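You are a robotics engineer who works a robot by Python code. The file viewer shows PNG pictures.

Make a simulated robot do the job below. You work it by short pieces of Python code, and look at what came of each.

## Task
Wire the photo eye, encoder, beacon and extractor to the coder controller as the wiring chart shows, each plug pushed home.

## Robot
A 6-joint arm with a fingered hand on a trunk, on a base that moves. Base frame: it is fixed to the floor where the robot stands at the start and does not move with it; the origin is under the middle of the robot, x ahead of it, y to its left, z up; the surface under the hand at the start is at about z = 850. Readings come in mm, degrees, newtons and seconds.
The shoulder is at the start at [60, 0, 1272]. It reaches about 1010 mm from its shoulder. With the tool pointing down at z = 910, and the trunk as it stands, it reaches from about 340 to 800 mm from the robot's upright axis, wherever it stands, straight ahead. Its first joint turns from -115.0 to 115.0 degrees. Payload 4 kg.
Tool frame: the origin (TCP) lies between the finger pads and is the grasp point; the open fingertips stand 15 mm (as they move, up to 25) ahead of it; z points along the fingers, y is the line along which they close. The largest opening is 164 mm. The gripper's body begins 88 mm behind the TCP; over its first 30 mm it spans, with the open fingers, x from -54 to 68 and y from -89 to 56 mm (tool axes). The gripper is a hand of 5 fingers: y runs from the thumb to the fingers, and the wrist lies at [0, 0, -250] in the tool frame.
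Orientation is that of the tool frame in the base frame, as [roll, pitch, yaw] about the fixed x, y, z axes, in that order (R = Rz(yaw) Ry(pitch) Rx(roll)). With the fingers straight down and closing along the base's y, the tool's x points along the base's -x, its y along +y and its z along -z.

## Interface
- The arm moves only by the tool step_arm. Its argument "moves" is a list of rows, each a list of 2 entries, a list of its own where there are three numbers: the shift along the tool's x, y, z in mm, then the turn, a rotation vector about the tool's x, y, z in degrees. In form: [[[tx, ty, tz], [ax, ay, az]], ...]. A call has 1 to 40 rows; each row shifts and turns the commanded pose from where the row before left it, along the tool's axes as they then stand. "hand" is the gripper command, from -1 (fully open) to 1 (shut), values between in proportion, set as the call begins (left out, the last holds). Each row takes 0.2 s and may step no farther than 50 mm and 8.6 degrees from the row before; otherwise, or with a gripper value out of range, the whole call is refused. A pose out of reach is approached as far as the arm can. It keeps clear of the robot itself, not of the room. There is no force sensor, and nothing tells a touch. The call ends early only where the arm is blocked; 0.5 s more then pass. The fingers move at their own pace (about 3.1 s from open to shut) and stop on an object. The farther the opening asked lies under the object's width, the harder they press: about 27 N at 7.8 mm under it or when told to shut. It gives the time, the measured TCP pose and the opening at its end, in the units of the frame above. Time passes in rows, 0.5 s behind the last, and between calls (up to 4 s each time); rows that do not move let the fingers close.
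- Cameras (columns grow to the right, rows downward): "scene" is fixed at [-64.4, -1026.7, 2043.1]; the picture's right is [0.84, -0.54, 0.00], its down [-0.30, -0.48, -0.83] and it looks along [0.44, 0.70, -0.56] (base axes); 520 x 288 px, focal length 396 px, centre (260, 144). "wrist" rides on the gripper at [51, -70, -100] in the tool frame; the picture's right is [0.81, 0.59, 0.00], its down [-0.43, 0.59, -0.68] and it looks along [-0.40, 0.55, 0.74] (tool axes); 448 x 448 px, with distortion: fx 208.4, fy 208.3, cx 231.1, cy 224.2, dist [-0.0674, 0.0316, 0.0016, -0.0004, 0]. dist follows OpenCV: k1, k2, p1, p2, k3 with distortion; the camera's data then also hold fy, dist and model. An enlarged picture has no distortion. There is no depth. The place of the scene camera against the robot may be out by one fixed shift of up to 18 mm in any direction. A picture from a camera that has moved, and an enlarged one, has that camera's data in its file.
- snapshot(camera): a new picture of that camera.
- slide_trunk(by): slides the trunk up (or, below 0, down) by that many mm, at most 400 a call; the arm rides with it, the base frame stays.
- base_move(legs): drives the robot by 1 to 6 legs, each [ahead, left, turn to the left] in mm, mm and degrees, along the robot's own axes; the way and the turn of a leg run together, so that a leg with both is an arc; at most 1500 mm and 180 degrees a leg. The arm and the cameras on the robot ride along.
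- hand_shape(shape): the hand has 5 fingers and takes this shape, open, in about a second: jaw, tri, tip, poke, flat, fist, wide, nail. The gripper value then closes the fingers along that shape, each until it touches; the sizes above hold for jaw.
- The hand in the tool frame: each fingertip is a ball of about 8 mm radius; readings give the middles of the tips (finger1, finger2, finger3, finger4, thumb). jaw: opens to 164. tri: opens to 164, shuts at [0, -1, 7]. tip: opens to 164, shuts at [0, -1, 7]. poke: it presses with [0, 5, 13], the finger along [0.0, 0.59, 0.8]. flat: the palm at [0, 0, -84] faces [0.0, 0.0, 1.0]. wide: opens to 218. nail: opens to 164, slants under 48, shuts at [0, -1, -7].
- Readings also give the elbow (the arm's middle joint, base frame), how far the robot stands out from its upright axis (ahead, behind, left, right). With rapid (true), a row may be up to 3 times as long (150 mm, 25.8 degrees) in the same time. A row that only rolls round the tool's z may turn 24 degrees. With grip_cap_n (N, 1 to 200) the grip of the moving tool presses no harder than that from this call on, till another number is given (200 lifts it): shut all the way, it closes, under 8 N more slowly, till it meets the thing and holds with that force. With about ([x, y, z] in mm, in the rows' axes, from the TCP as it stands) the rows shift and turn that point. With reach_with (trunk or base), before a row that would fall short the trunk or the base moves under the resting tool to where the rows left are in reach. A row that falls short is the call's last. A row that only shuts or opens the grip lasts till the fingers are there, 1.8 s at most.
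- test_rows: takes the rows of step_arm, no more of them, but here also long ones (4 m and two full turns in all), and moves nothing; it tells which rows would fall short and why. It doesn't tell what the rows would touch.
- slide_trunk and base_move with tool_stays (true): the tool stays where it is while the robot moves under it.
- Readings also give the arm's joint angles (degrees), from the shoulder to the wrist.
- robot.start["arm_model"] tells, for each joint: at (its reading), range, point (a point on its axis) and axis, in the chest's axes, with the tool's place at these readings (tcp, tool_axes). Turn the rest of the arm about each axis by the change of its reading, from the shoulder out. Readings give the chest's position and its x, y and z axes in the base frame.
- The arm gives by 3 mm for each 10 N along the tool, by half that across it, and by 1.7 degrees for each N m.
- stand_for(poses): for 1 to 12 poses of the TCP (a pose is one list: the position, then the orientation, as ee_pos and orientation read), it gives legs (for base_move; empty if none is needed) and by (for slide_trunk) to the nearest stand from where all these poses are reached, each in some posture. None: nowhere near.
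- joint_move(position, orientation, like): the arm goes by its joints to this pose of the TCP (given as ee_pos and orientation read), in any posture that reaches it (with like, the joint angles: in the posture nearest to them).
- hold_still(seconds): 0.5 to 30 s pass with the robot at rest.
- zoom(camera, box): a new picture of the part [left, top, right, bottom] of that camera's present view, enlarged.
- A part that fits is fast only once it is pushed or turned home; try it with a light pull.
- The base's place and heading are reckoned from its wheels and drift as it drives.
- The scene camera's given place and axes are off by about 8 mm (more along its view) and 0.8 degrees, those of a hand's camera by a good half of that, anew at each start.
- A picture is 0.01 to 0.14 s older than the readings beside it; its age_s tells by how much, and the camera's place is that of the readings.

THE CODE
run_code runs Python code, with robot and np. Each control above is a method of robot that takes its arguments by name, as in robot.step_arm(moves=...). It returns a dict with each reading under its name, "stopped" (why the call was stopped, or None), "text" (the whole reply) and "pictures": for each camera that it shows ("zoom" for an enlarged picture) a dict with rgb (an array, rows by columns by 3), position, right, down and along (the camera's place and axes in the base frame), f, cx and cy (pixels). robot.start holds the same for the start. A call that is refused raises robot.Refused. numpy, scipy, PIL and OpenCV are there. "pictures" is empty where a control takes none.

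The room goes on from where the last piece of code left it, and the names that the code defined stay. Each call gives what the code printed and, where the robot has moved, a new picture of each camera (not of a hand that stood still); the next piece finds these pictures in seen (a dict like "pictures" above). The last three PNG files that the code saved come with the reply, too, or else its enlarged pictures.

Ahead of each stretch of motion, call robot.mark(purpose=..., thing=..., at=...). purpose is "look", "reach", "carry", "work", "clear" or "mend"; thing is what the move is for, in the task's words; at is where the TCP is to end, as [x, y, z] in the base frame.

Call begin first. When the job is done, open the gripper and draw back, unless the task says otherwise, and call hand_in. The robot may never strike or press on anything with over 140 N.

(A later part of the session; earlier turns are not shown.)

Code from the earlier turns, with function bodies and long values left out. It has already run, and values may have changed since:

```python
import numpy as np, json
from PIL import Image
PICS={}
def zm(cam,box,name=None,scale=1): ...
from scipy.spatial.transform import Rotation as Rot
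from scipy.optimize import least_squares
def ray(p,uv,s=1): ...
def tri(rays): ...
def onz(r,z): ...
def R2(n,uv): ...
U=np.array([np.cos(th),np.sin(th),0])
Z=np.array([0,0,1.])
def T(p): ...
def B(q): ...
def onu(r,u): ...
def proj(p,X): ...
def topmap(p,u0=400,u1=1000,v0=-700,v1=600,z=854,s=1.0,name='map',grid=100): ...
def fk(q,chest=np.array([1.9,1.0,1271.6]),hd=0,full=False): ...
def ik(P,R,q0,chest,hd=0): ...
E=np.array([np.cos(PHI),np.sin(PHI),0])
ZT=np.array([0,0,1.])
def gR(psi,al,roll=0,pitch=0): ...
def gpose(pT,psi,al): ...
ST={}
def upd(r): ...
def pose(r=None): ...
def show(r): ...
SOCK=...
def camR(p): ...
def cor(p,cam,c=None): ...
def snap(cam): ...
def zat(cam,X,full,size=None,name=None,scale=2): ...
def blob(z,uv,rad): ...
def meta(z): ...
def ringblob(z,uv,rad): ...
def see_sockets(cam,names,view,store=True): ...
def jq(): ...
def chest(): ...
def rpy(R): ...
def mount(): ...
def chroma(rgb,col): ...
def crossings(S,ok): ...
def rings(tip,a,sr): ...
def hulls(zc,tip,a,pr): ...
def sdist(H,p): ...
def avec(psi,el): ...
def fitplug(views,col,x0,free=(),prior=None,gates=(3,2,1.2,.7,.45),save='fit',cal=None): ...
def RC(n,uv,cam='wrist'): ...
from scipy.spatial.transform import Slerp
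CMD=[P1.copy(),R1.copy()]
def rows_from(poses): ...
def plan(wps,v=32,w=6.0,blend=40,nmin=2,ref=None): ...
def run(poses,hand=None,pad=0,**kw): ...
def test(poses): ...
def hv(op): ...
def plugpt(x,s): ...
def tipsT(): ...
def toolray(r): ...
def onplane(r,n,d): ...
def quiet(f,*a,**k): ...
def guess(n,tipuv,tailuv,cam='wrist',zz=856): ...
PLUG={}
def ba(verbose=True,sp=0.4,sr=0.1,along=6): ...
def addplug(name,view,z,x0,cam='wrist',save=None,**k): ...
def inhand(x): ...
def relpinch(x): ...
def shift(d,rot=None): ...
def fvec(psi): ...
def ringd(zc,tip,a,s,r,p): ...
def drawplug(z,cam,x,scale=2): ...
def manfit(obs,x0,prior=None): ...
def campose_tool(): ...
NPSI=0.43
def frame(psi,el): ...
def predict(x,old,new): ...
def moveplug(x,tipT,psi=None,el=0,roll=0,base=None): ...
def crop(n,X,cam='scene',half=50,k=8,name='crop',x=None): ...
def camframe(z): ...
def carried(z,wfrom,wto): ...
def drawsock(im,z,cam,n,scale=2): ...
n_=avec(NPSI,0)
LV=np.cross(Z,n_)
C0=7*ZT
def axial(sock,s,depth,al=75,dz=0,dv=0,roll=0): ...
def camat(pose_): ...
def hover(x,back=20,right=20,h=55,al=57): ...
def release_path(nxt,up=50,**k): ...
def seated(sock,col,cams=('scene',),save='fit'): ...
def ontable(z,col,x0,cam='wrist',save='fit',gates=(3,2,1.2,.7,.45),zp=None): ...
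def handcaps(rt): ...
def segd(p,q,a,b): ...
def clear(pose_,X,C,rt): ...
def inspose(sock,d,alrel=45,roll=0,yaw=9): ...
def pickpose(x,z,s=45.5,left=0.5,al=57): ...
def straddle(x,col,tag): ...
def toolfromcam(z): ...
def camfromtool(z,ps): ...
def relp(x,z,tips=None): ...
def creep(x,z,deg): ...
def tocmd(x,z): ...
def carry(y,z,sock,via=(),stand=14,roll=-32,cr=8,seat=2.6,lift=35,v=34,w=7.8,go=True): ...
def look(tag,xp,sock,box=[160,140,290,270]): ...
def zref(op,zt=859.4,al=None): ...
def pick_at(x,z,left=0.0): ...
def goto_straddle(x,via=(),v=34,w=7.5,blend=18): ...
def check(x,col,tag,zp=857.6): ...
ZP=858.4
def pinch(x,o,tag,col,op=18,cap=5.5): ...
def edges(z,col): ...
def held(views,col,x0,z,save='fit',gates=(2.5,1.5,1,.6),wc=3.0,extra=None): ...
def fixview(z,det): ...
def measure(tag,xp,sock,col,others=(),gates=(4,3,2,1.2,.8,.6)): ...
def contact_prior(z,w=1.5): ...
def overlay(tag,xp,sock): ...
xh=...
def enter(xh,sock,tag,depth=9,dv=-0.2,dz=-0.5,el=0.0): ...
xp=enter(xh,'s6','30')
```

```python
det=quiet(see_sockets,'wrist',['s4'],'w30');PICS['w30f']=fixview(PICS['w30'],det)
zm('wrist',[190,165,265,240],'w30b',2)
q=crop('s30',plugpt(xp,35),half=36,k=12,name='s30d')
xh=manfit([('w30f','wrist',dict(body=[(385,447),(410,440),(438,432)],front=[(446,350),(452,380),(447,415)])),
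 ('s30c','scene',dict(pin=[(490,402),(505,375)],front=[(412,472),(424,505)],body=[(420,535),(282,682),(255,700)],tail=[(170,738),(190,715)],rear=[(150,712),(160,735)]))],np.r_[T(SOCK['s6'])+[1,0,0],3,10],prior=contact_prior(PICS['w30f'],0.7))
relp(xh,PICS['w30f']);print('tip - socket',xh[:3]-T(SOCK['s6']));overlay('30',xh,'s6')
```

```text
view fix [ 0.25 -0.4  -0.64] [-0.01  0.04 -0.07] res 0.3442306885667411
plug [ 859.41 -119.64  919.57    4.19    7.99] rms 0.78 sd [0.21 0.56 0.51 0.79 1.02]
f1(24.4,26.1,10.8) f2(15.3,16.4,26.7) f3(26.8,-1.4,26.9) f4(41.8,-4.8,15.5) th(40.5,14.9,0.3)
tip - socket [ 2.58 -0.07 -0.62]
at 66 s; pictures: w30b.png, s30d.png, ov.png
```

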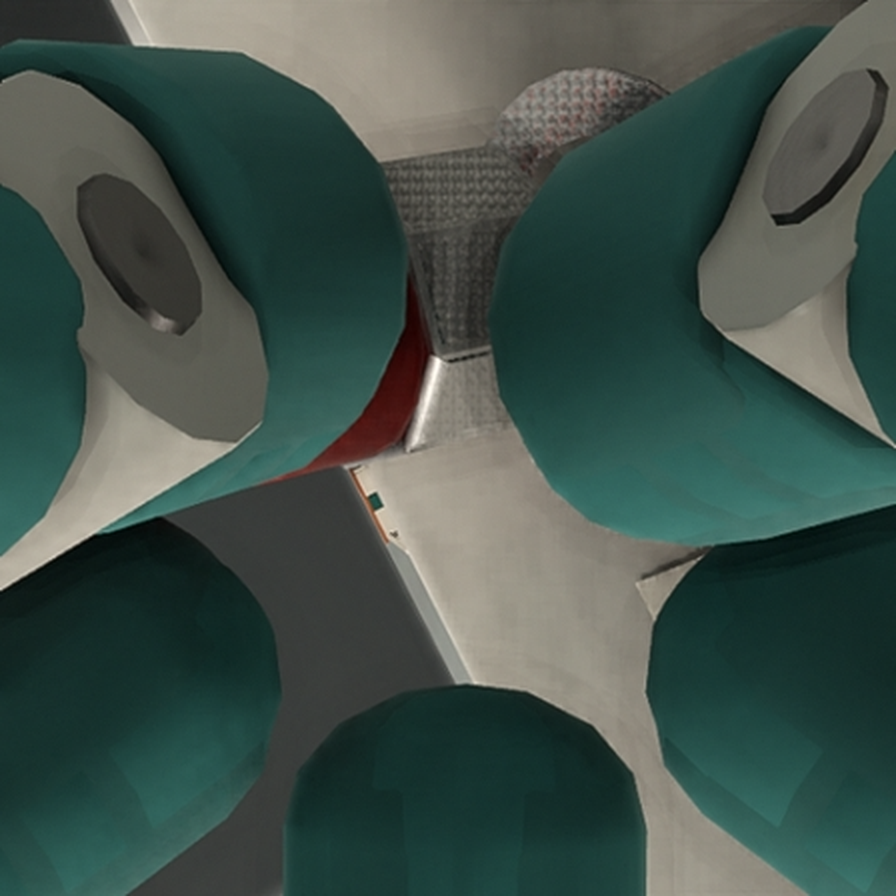

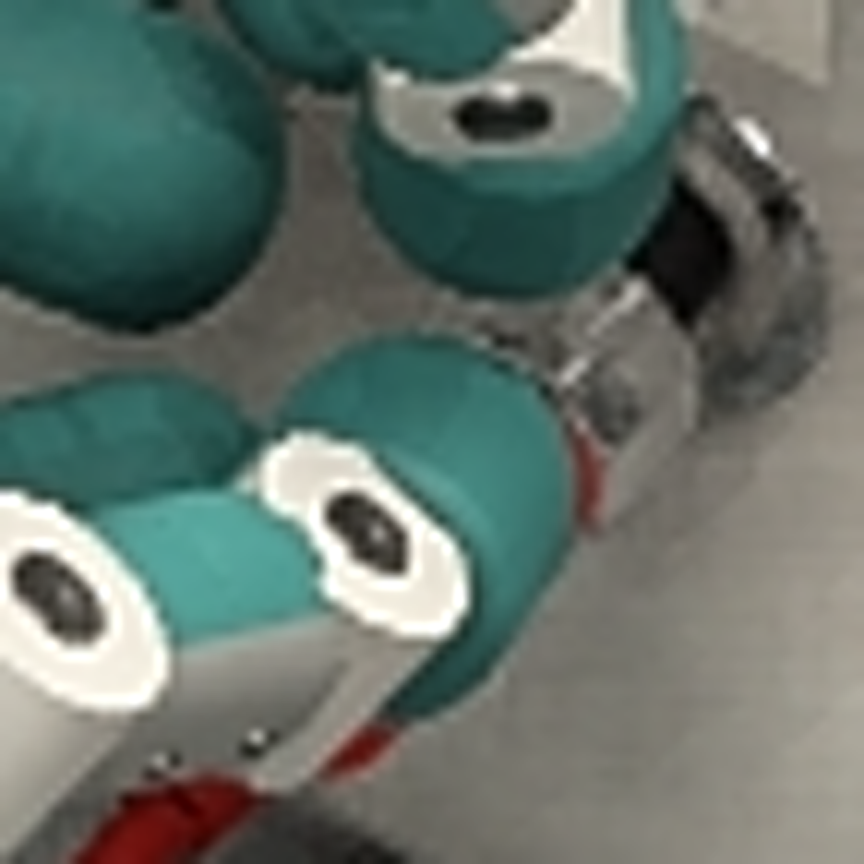

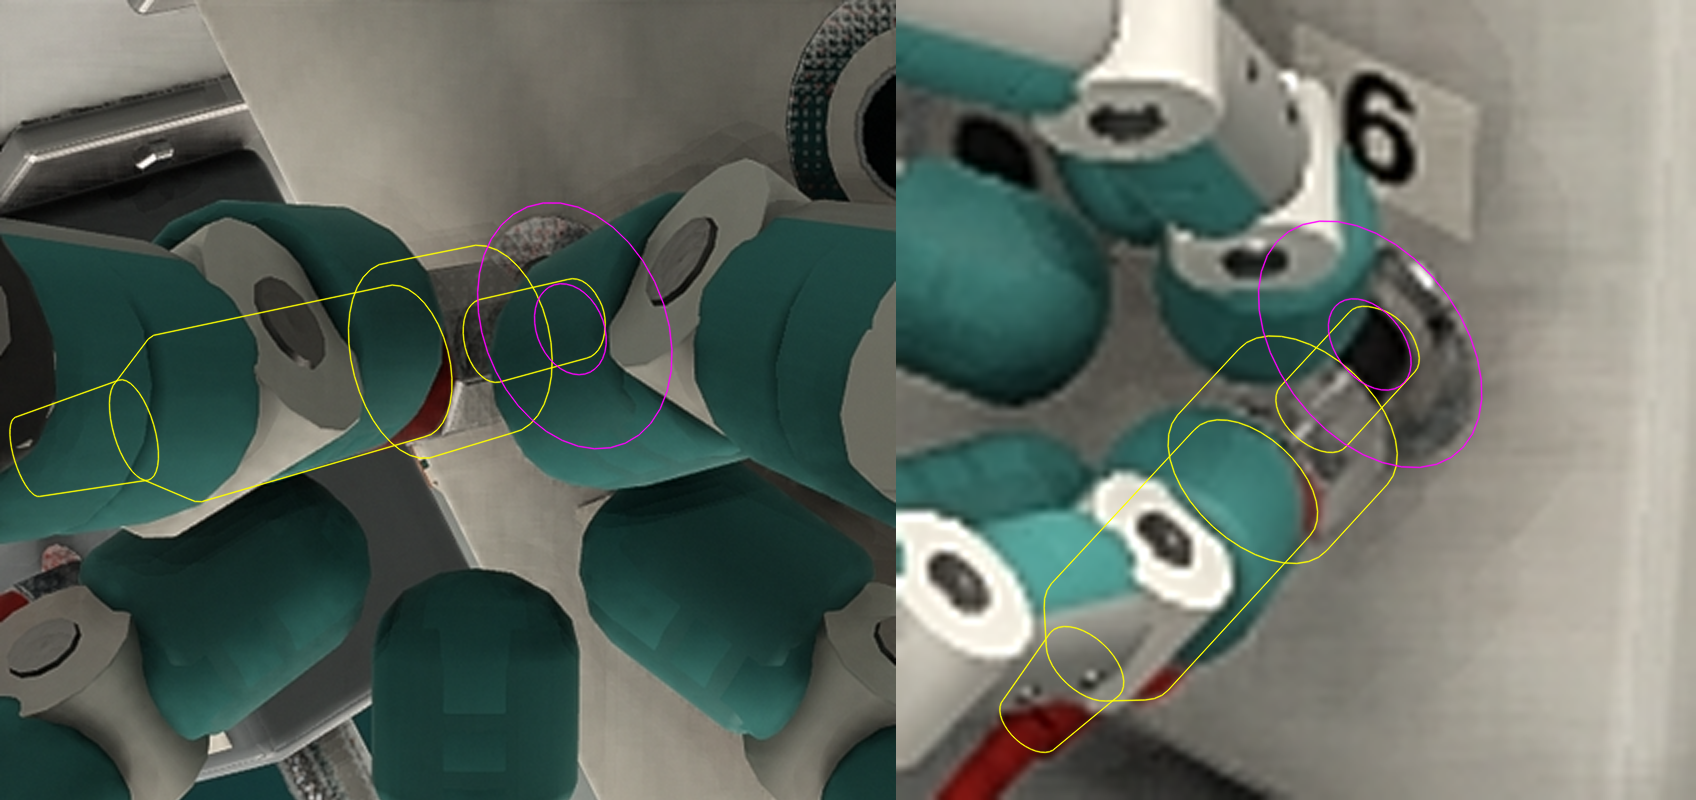

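```python
robot.mark(purpose='mend',thing='red plug into controller socket 6',at=(CMD[0]+8*n_+6*Z).tolist())
c=plugpt(xh,41);d=(SOCK['s6']+(2.6-41)*n_)-c;print(T(d))
r=run([shift(d*0.8),shift(d*1.05+0.8*n_),shift(d*1.15+3.5*n_),shift(d*1.25+6.5*n_)],hand=1,grip_cap_n=18);print(r['fingertips'])
xp=np.r_[T(SOCK['s6'])+[8,0,0],NPSI,1]
look('31',xp,'s6');overlay('31',xp,'s6')
```

```text
[-0.49  2.75  6.32]
t 66.8 stopped None err [-0.38 -0.98  1.11] rot [ 0.22  0.07 -0.06] open 9.1 q [-18.3, 56.9, 0.0, 99.6, 44.8, -39.5, -22.6]
[[11.4, -3.9, 7.1], [8.6, 11.4, 7.2], [-7.4, 10.7, 7.6], [-13.2, -4.5, 7.0], [-0.1, -12.1, 6.8]]
at 67 s; pictures: scene, wrist, s31.png, s31c.png, ov.png
```

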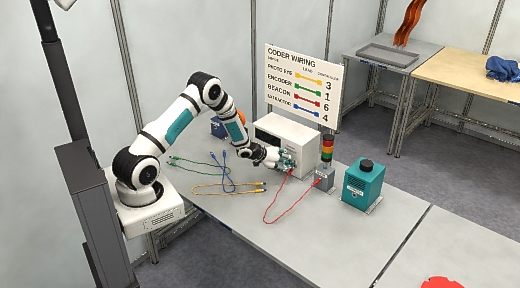

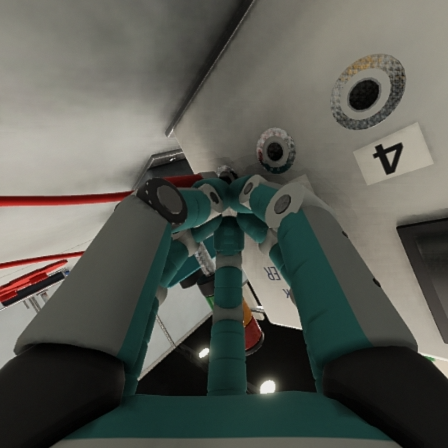

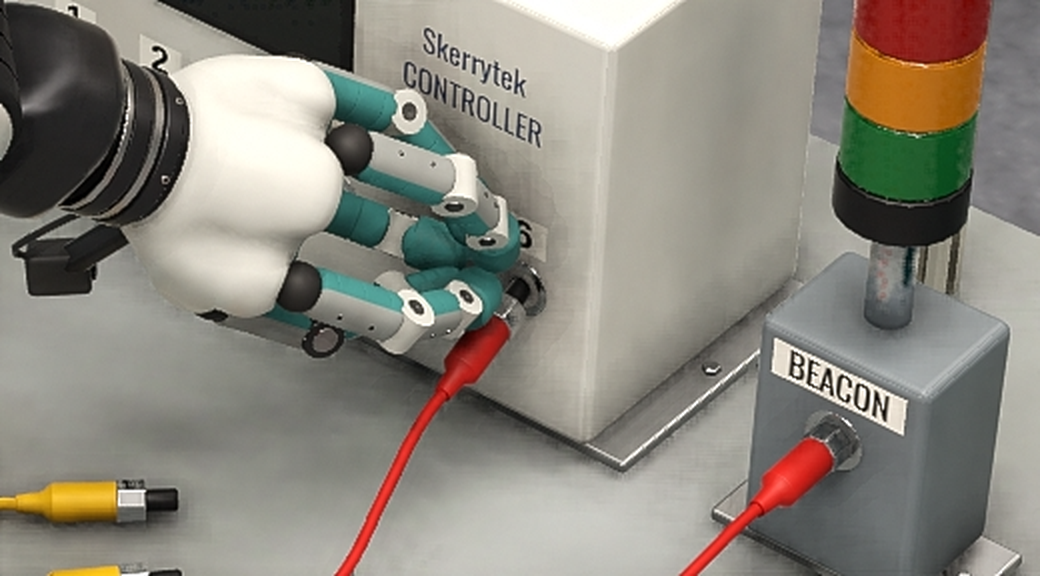

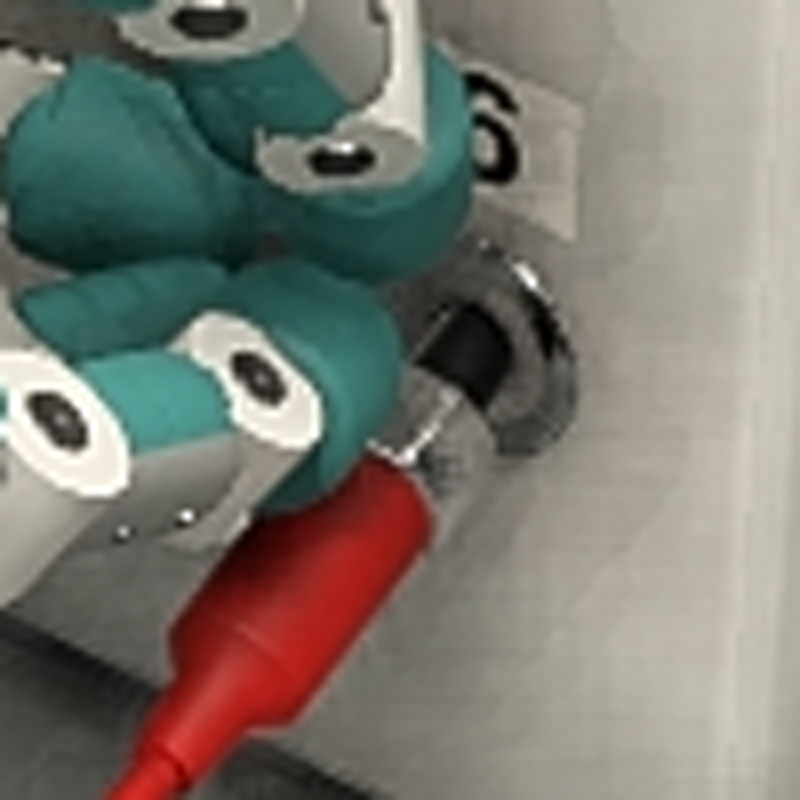

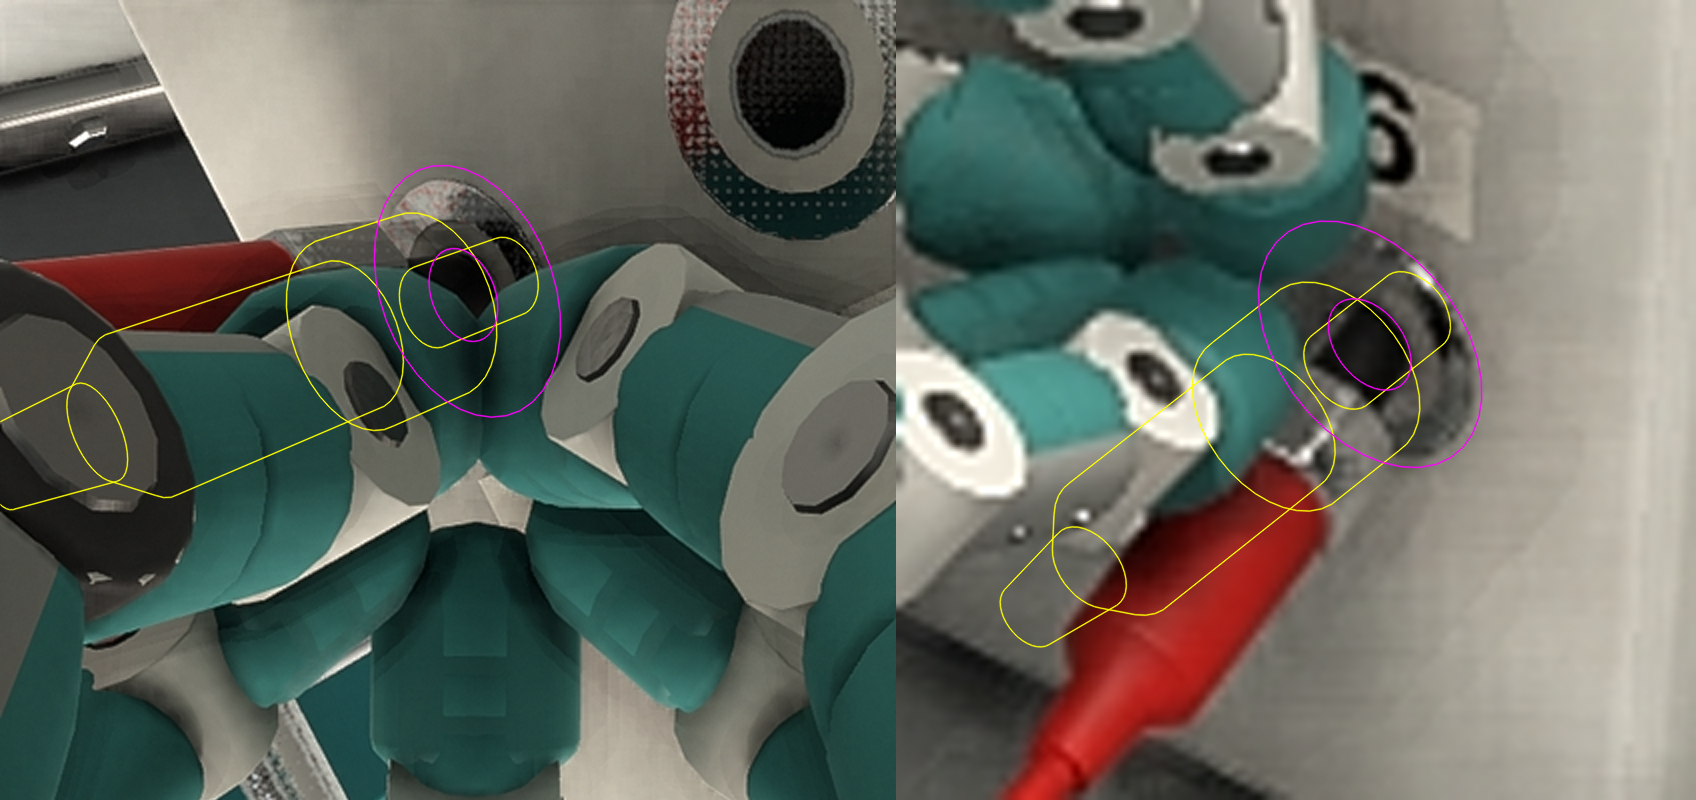

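```python
sk=T(SOCK['s6'])
x,_=fitplug([(PICS['w31'],'wrist'),(PICS['s31'],'scene')],'r',np.r_[sk+[3,0,0.5],4,13],gates=(2.5,1.5,1,.6),prior=lambda y:[(y[1]-sk[1])*10,(y[2]-sk[2]-.5)*10]);print(x[:3]-sk)
def cable_from(x,n=8):
    a=avec(x[3],x[4]);p=plugpt(x,62);pts=[p];h=avec(x[3],0);ang=np.radians(x[4])
    for i in range(n):
        ang=min(ang+np.radians(8),np.radians(50));p=p+12*(-np.cos(ang)*h-np.sin(ang)*Z);p[2]=max(p[2],853);pts.append(p)
    return pts
def sweep(poses,x,op0,op1,verbose=True,delay=0):
    """least gaps (plug, cable, panel, table) of the hand along the rows"""
    cab=cable_from(x);out=[];prev=tuple(CMD)
    for i,ps in enumerate(poses):
        for f in(.5,1):
            P=prev[0]*(1-f)+ps[0]*f;R=Slerp([0,1],Rot.from_matrix([prev[1],ps[1]]))(f).as_matrix()
            t=max(0,(i+f)*.2-delay);op=op0+np.clip(op1-op0,-53*t,53*t);caps=[(P+R@a,P+R@b,r_) for a,b,r_ in handcaps([op/2+8]*5)]
            g1=min(min(segd(plugpt(x,13),plugpt(x,48),a,b)-7.6,segd(plugpt(x,50),plugpt(x,62),a,b)-4)-r_ for a,b,r_ in caps)
            g2=min(segd(cab[k],cab[k+1],a,b)-2.3-r_ for a,b,r_ in caps for k in range(len(cab)-1))
            g3=min(857-max(a@U,b@U)-r_ for a,b,r_ in caps);g4=min(min(a[2],b[2])-r_-850.8 for a,b,r_ in caps)
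            out.append((g1,g2,g3,g4))
        prev=ps
    out=np.array(out)
    if verbose: print(out.round(0).astype(int).T)
    return out
def ring_pose(x,s=42,al=75,roll=0):
    R=gR(x[3],al);R=Rot.from_rotvec(np.radians(roll)*avec(x[3],0)).as_matrix()@R
    return plugpt(x,s)-R@C0,R
tg=ring_pose(x,42,78)
Rm=Rot.from_rotvec(np.radians(-8)*avec(x[3],0)).as_matrix()@gR(x[3],62)
w1=(plugpt(x,52)+(14*Z+2*LV)-Rm@(24*E+7*ZT),Rm)
pl=plan([shift(-9*n_+5*Z+2*LV),w1,tg],v=14,w=7.5,blend=5,ref=24*E+7*ZT);print(len(pl))
_=sweep(pl,x,9,48);test(pl)
```

```text
plug [ 859.06 -119.84  920.39    6.76   13.  ] {} n [(180, 114), (124, 33)] med 0.52
[ 2.24 -0.26  0.2 ]
10
[[ 7  8  9 10  9  8  7  7  6  6  6  5  3  1  1  3  6  9 11 12]
 [21 22 22 22 20 18 16 15 15 14 14 14 11  9  8 10 12 15 17 19]
 [ 2  3  4  6  6  6  6  7  8 10 12 13 15 16 18 20 21 22 23 23]
 [57 57 57 57 56 55 53 53 53 53 54 54 49 44 36 27 22 16 13 10]]
every row is in reach
fingertips at the last pose, as now bent (base frame): [[818.0, 121.0, 915.0], [823.0, 111.0, 924.0], [826.0, 100.0, 914.0], [821.0, 103.0, 901.0], [816.0, 116.0, 902.0]]
at 67 s; pictures: scene, wrist, fit.png
```

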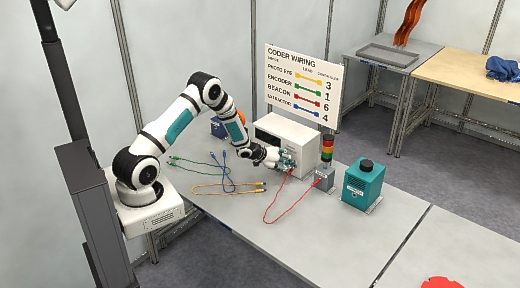

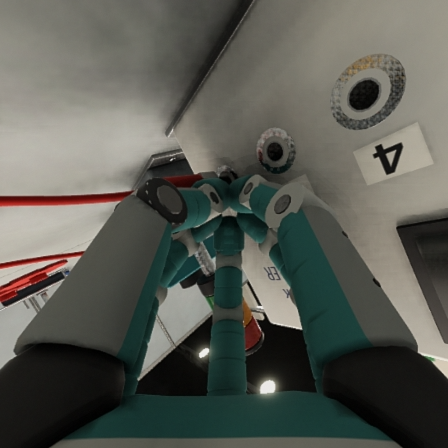

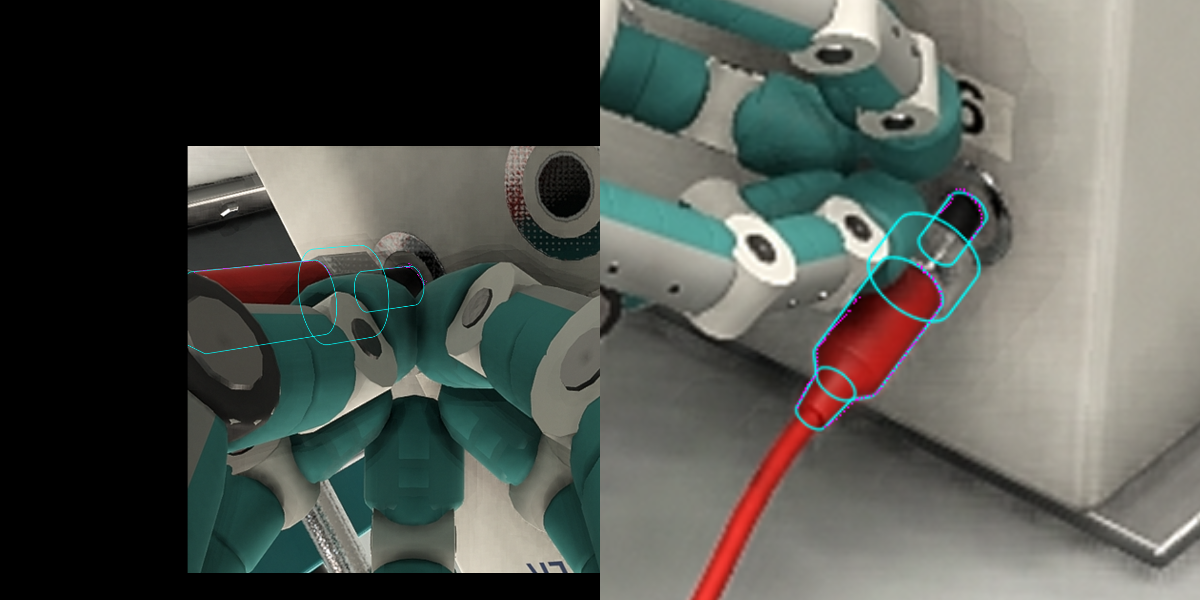

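```python
tg=ring_pose(x,42,76)
Rm=Rot.from_rotvec(np.radians(-6)*avec(x[3],0)).as_matrix()@gR(x[3],62)
RF=28*E+7*ZT
w1=(plugpt(x,58)+(8*Z+0.8*LV)-Rm@RF,Rm)
pl=plan([shift(-11*n_+5*Z+2*LV),w1,tg],v=14,w=7.5,blend=5,ref=RF);print(len(pl))
o=sweep(pl,x,9,55)
if o[:,0].min()>2.5:
    robot.mark(purpose='mend',thing='red plug hanging in socket 6',at=tg[0].tolist())
    r=run(pl,hand=hv(55));look('32',x,'s6',box=[160,140,300,280]);overlay('32',x,'s6')
```

```text
10
[[ 6  7  9 10  9  8  7  7  7  6  6  6  5  5  5  7 10 13 14 15]
 [21 22 22 21 19 17 15 13 12 11 11 11 10  9  9 12 14 18 19 21]
 [ 2  3  5  7  7  8  8  8  9 11 12 14 16 17 18 19 20 20 21 21]
 [57 57 57 57 55 54 52 51 49 49 49 49 46 43 36 28 22 17 14 11]]
t 69.4 stopped None err [-1.   -1.38  1.07] rot [0.15 0.35 0.07] open 55.2 q [1.3, 68.4, 0.0, 100.6, -26.1, -65.9, 41.2]
at 69 s; pictures: scene, wrist, s32.png, s32c.png, ov.png
```

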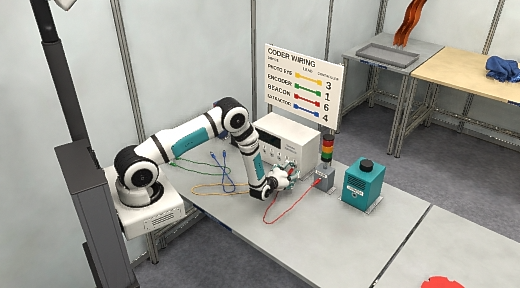

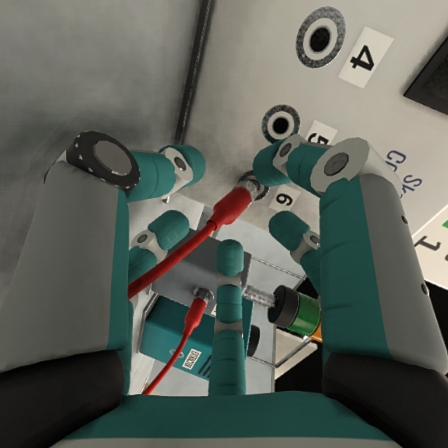

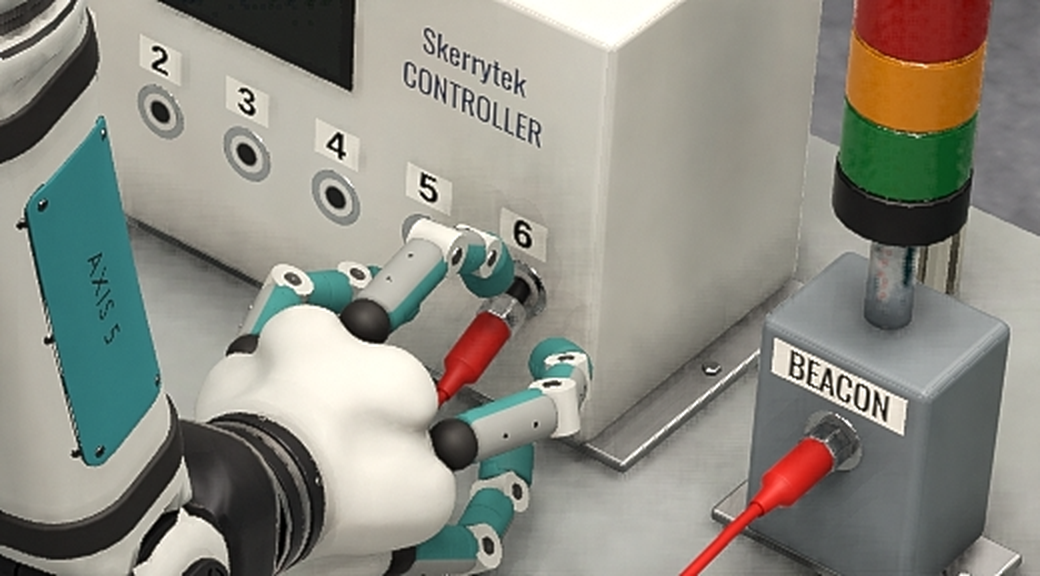

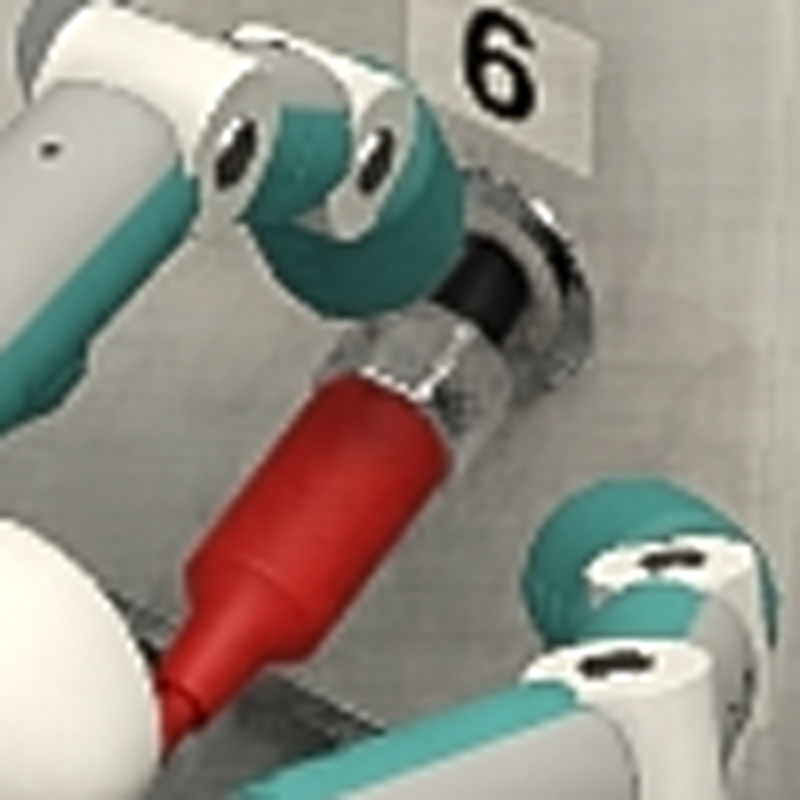

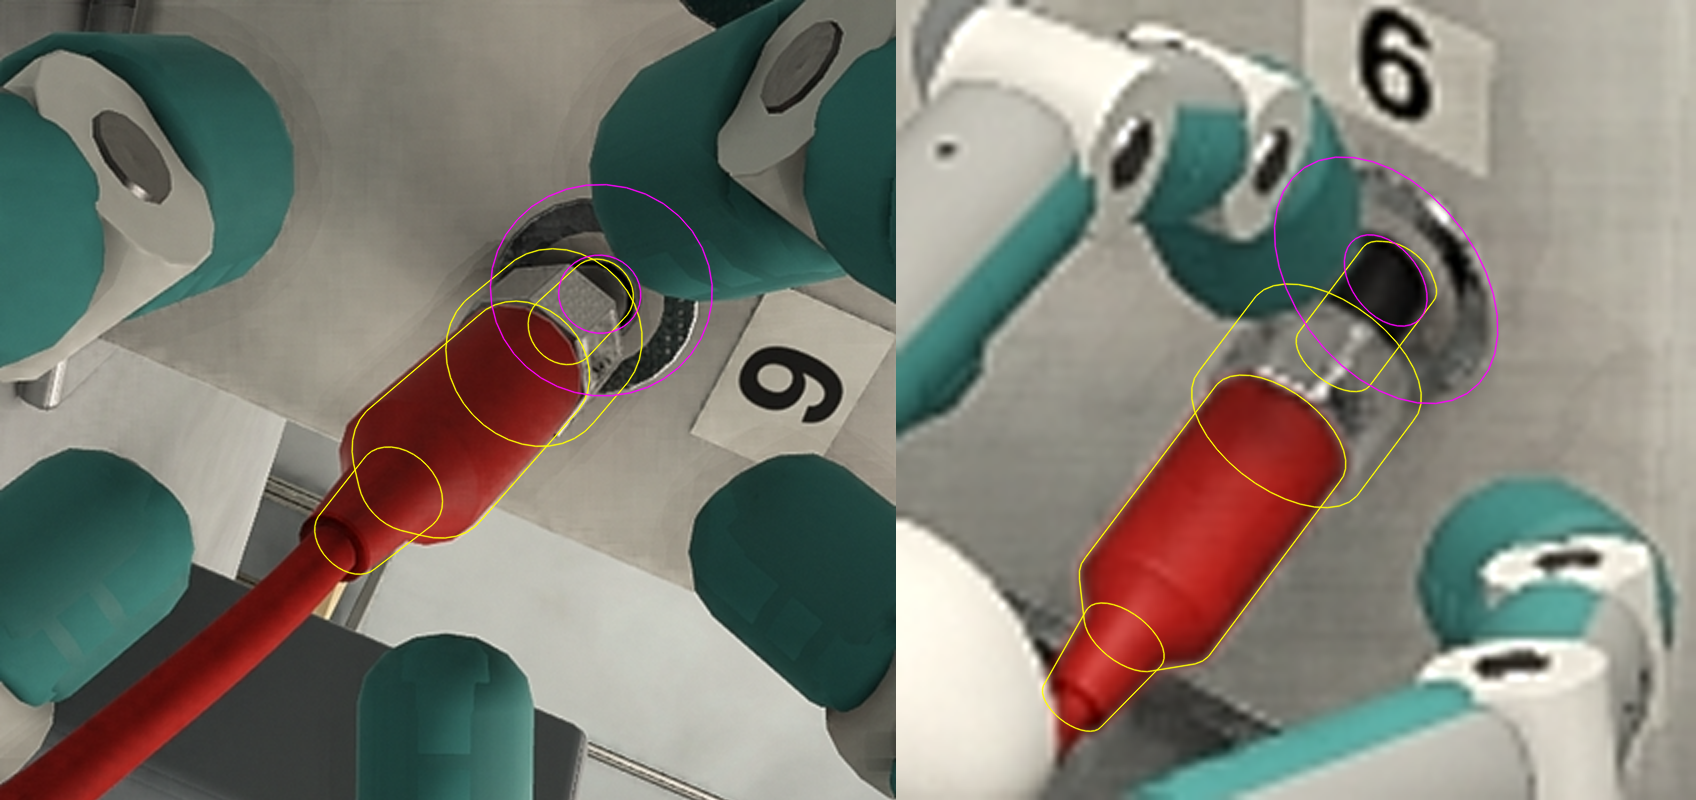

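```python
def grip(cap=22):
    r=upd(robot.step_arm(moves=[[[0,0,0],[0,0,0]]],hand=1,grip_cap_n=cap));print(r['t'],r['opening'],r['fingertips']);return r
r=grip();look('33',x,'s6',box=[160,140,300,280])
xa,_=fitplug([(PICS['w33'],'wrist'),(PICS['s33'],'scene')],'r',x,gates=(2,1.5,1,.6),prior=lambda y:[(y[1]-sk[1])*3,(y[2]-sk[2]-.3)*3]);print(xa[:3]-sk);_=relp(xa,PICS['w33'])
overlay('33',xa,'s6')
```

```text
71.5 13.6 [[13.0, -4.3, 8.6], [10.4, 12.4, 6.9], [-8.4, 12.2, 7.6], [-16.4, -6.2, 6.9], [0.2, -15.8, 6.5]]
plug [ 858.38 -119.14  920.45   10.14   10.39] {} n [(56, 22), (10, 34)] med 1.23
[1.56 0.43 0.26]
f1(37.7,12.7,1.8) f2(35.0,0.7,13.5) f3(40.0,-14.3,3.2) f4(48.5,-9.6,-14.4) th(46.9,9.5,-12.6)
at 72 s; pictures: scene, wrist, s33c.png, fit.png, ov.png
```

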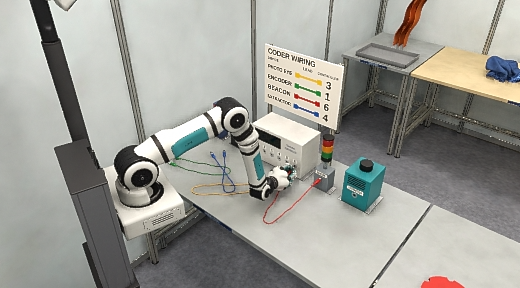

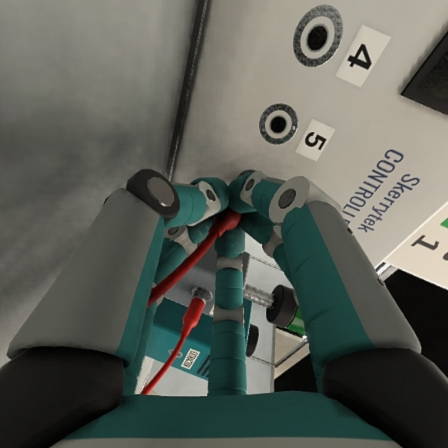

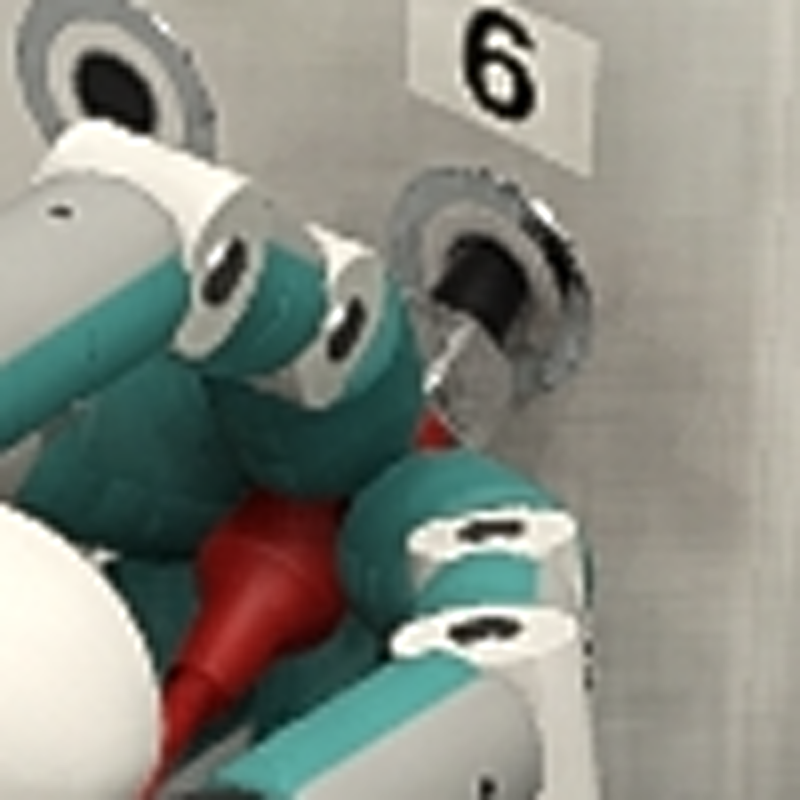

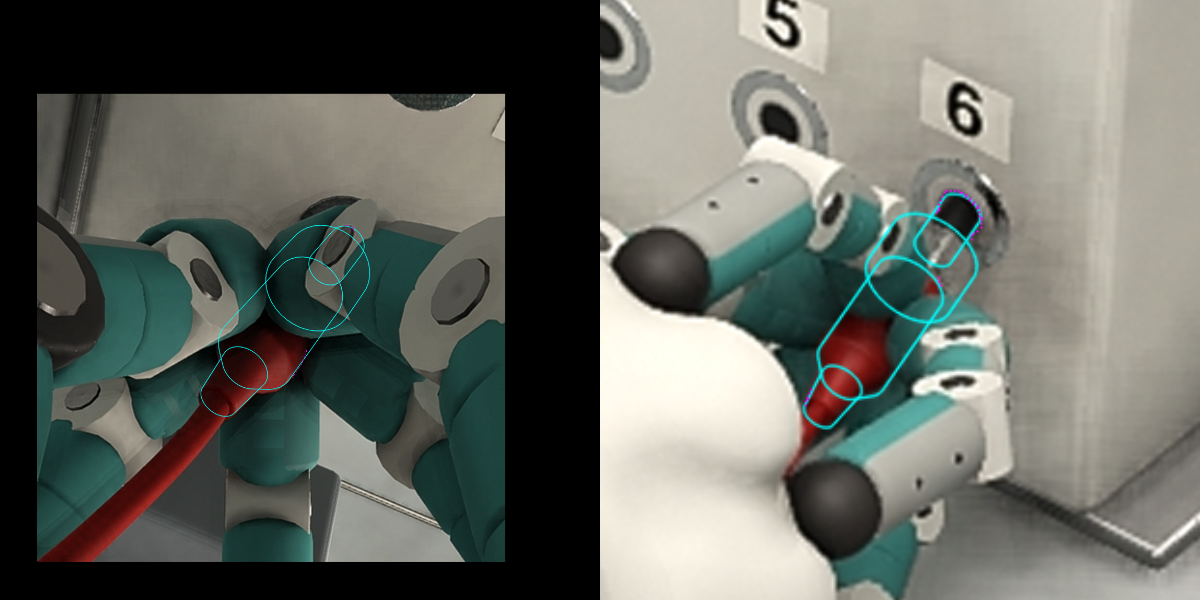

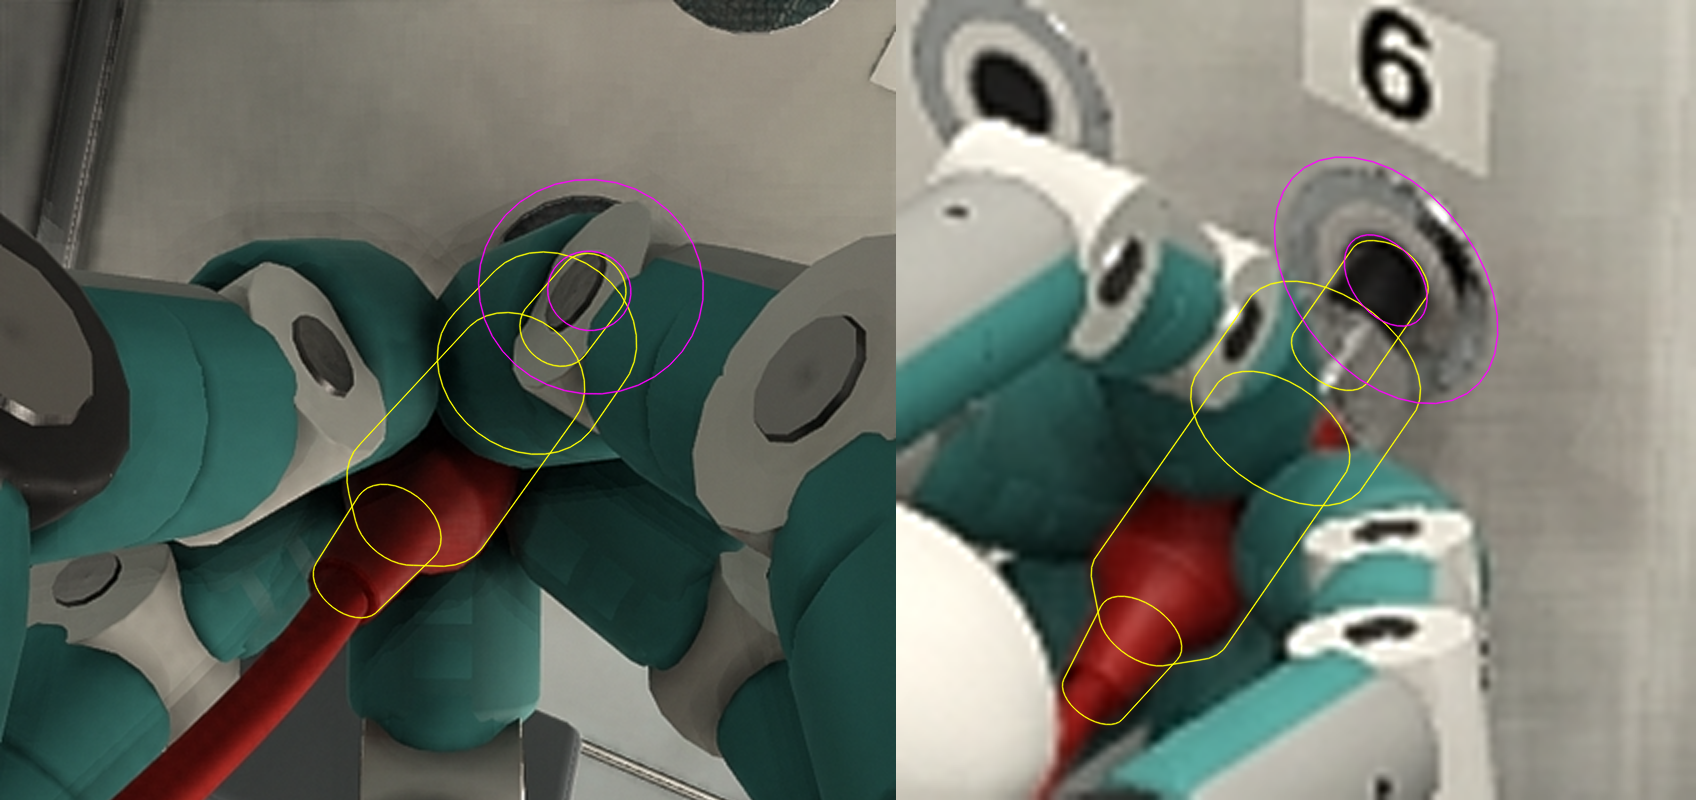

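```python
xa2=manfit([('w33','wrist',dict(tail=[(322,552),(335,530),(400,592),(415,575)],rear=[(312,582),(325,567),(350,570),(372,595),(365,615)],body=[(440,574),(470,562),(505,520)])),
 ('s33c','scene',dict(pin=[(435,292),(455,262),(503,340),(520,312)],front=[(432,413),(450,442)],body=[(197,555),(198,585),(230,512),(335,612),(300,645),(265,658)],tail=[(180,650),(168,680),(230,700),(250,670)]))],xa,prior=lambda y:[(y[1]-sk[1])*2,(y[2]-sk[2]-.2)*2]);print(xa2[:3]-sk)
robot.mark(purpose='work',thing='red plug, push home in socket 6',at=(CMD[0]+11*n_+6*Z).tolist())
xh=tocmd(xa2,PICS['w33']);xh[:3]=xa2[:3]
d0=xa2[0]-sk[0]
pl=[moveplug(xh,sk+[d0+.3,0,0],psi=xh[3]*.55,el=xh[4]*.55),moveplug(xh,sk+[d0+1,0,0],el=0.5)]+[moveplug(xh,sk+[d,0,0],el=0.5) for d in(d0+4,10,14,17,18.5)]
r=run(pl,pad=1);print(r['fingertips'])
xp=np.r_[sk+[13.3,0,0],NPSI,.5];look('34',xp,'s6',box=[160,140,300,280]);overlay('34',xp,'s6')
```

```text
plug [ 857.32 -119.66  920.56    9.92   10.72] rms 1.98 sd [0.24 0.29 0.38 0.38 0.4 ]
[ 0.5  -0.08  0.37]
t 73.7 stopped None err [-6.42 -0.62  2.63] rot [ 0.29 -0.3  -0.3 ] open 14.3 q [-5.4, 61.6, 0.0, 103.4, -9.1, -51.2, 38.2]
[[10.5, -5.4, 5.9], [7.8, 11.6, 4.6], [-8.0, 11.1, 6.2], [-13.9, -3.9, 5.7], [-0.6, -13.5, 4.3]]
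at 74 s; pictures: scene, wrist, s34.png, s34c.png, ov.png
```

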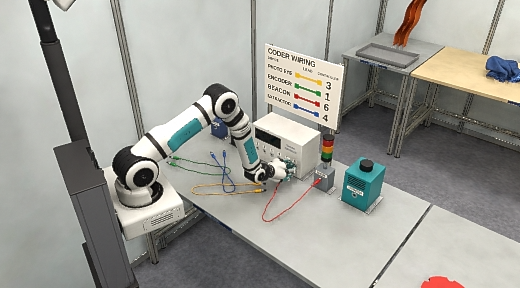

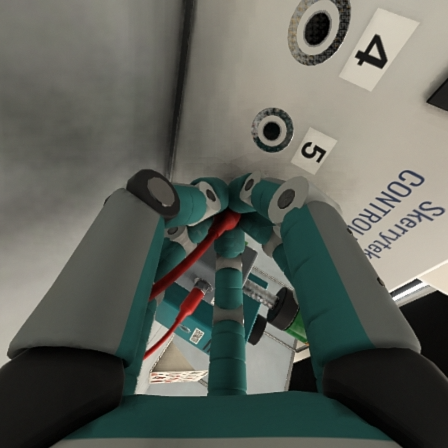

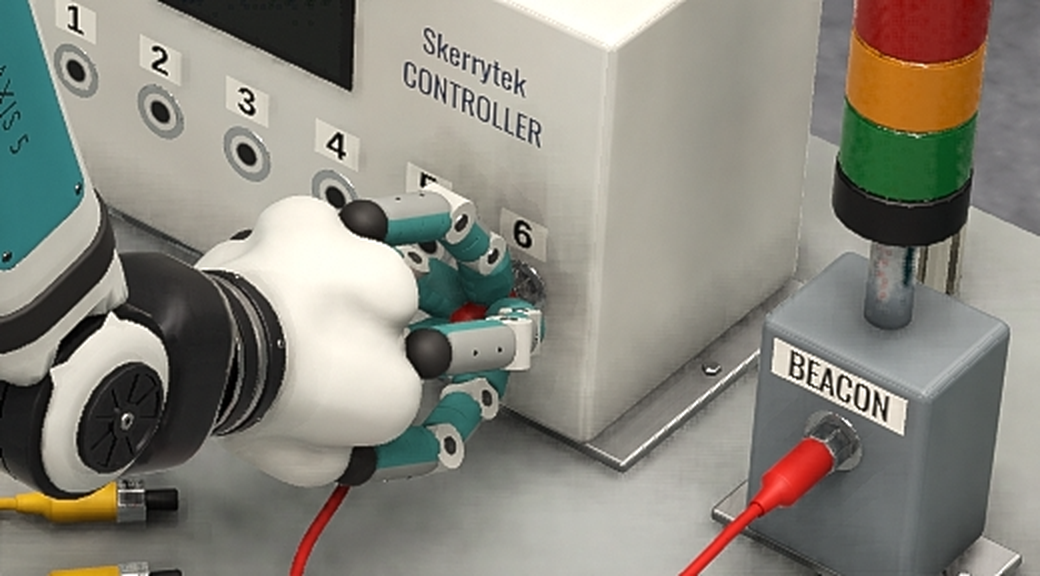

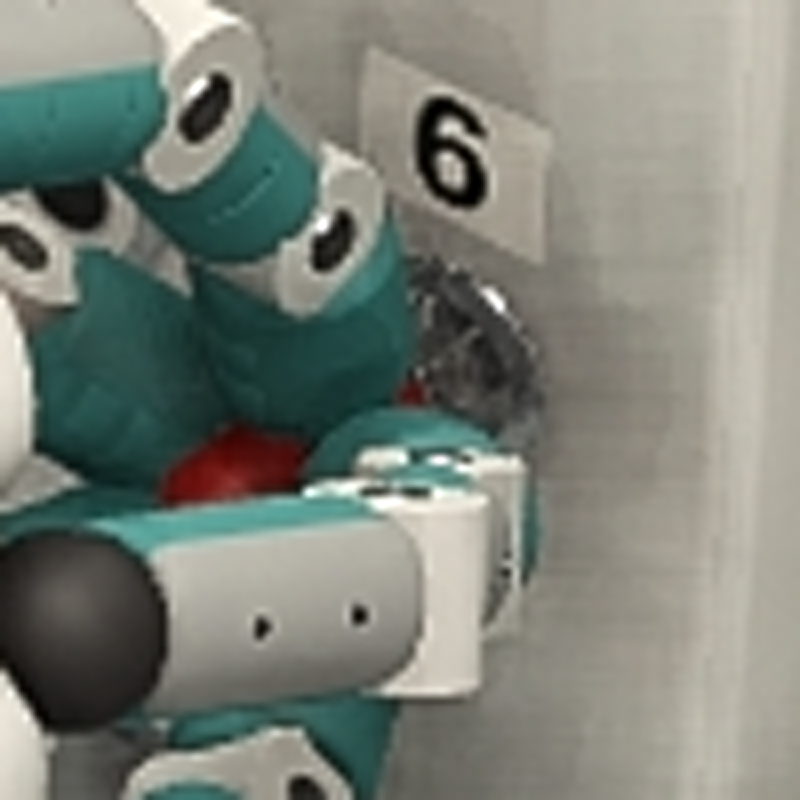

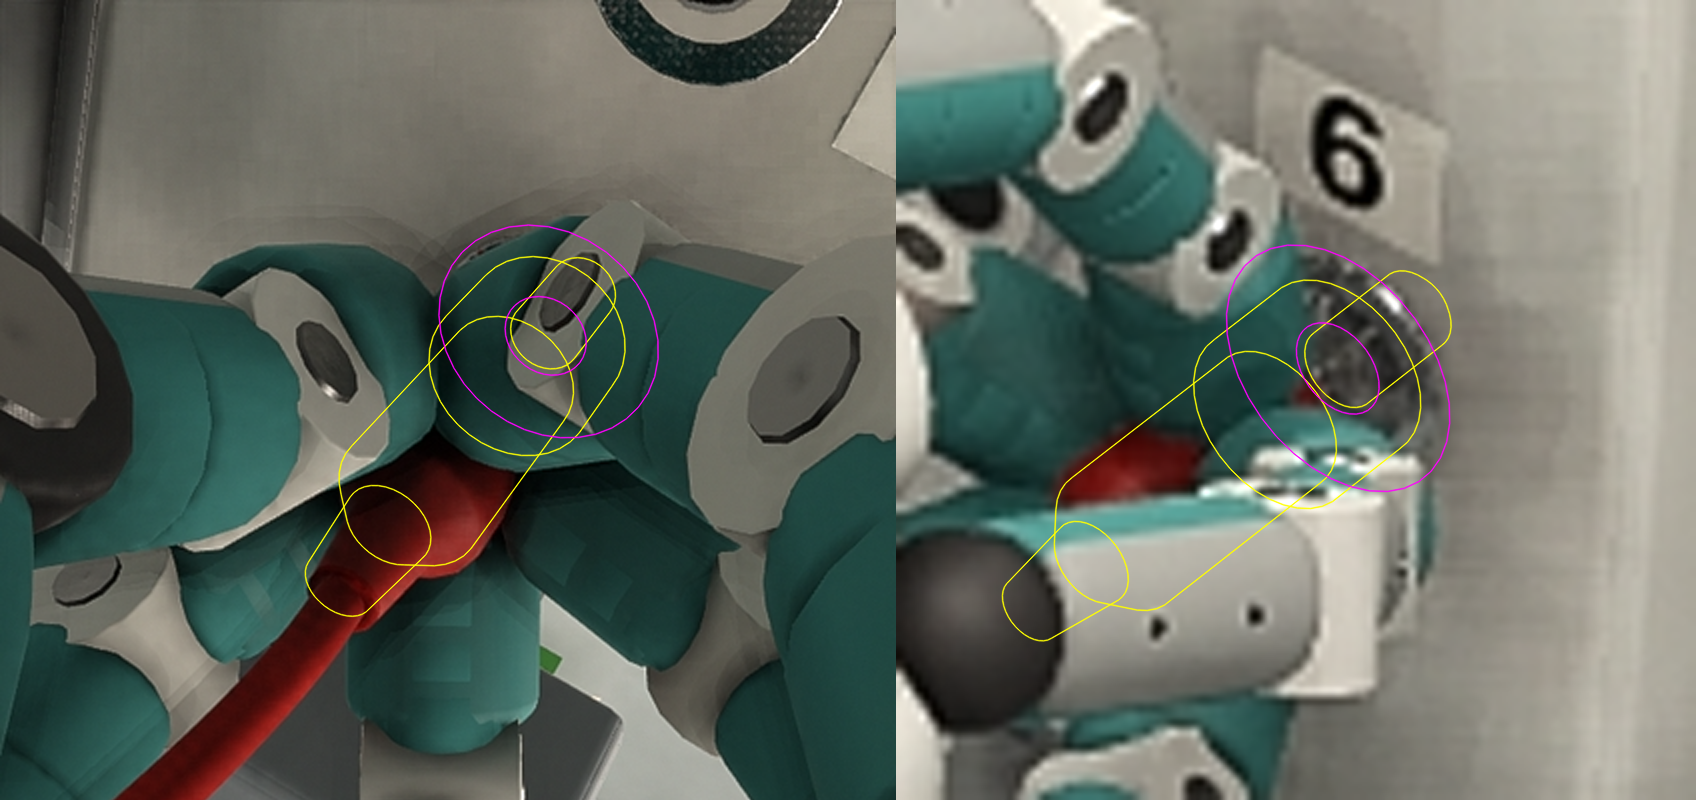

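```python
def pulltest(thing,lag,extra=2.2):
    robot.mark(purpose='work',thing=thing+', light pull',at=(CMD[0]-(lag+extra)*n_).tolist())
    r=run([shift(-d*n_) for d in(lag*.7,lag+1,lag+extra)]);return r
r=pulltest('red plug in socket 6',6.2)
look('35',xp,'s6',box=[160,140,300,280]);overlay('35',xp,'s6')
for n,uv in {'g1':((112,141),(247,164)),'g2':((83,207),(203,246)),'b1':((608,85),(659,161)),'b2':((769,64),(773,146))}.items():
    PLUG[n]=ontable(PICS['s_l1'],n[0],guess('s_l1',*uv,cam='scene',zz=ZP),cam='scene',save='f_'+n if n=='b1' else None,gates=(3,2,1.2,.8))
```

```text
t 74.5 stopped None err [ 1.48 -0.51  2.53] rot [ 0.27 -0.56 -0.16] open 14.2 q [-5.3, 61.4, 0.0, 104.0, -9.2, -51.8, 38.1]
plug [567.01 454.98 858.39 114.9   -0.04] {} n [(128, 33)] med 0.46
plug [529.49 426.87 858.39 103.4   -0.05] {} n [(126, 31)] med 0.42
plug [732.85 325.06 858.4   66.84  -0.2 ] {} n [(113, 15)] med 0.14
plug [789.15 284.8  858.4   47.33  -0.44] {} n [(99, 15)] med 0.12
at 75 s; pictures: scene, wrist, s35c.png, ov.png, f_b1.png
```

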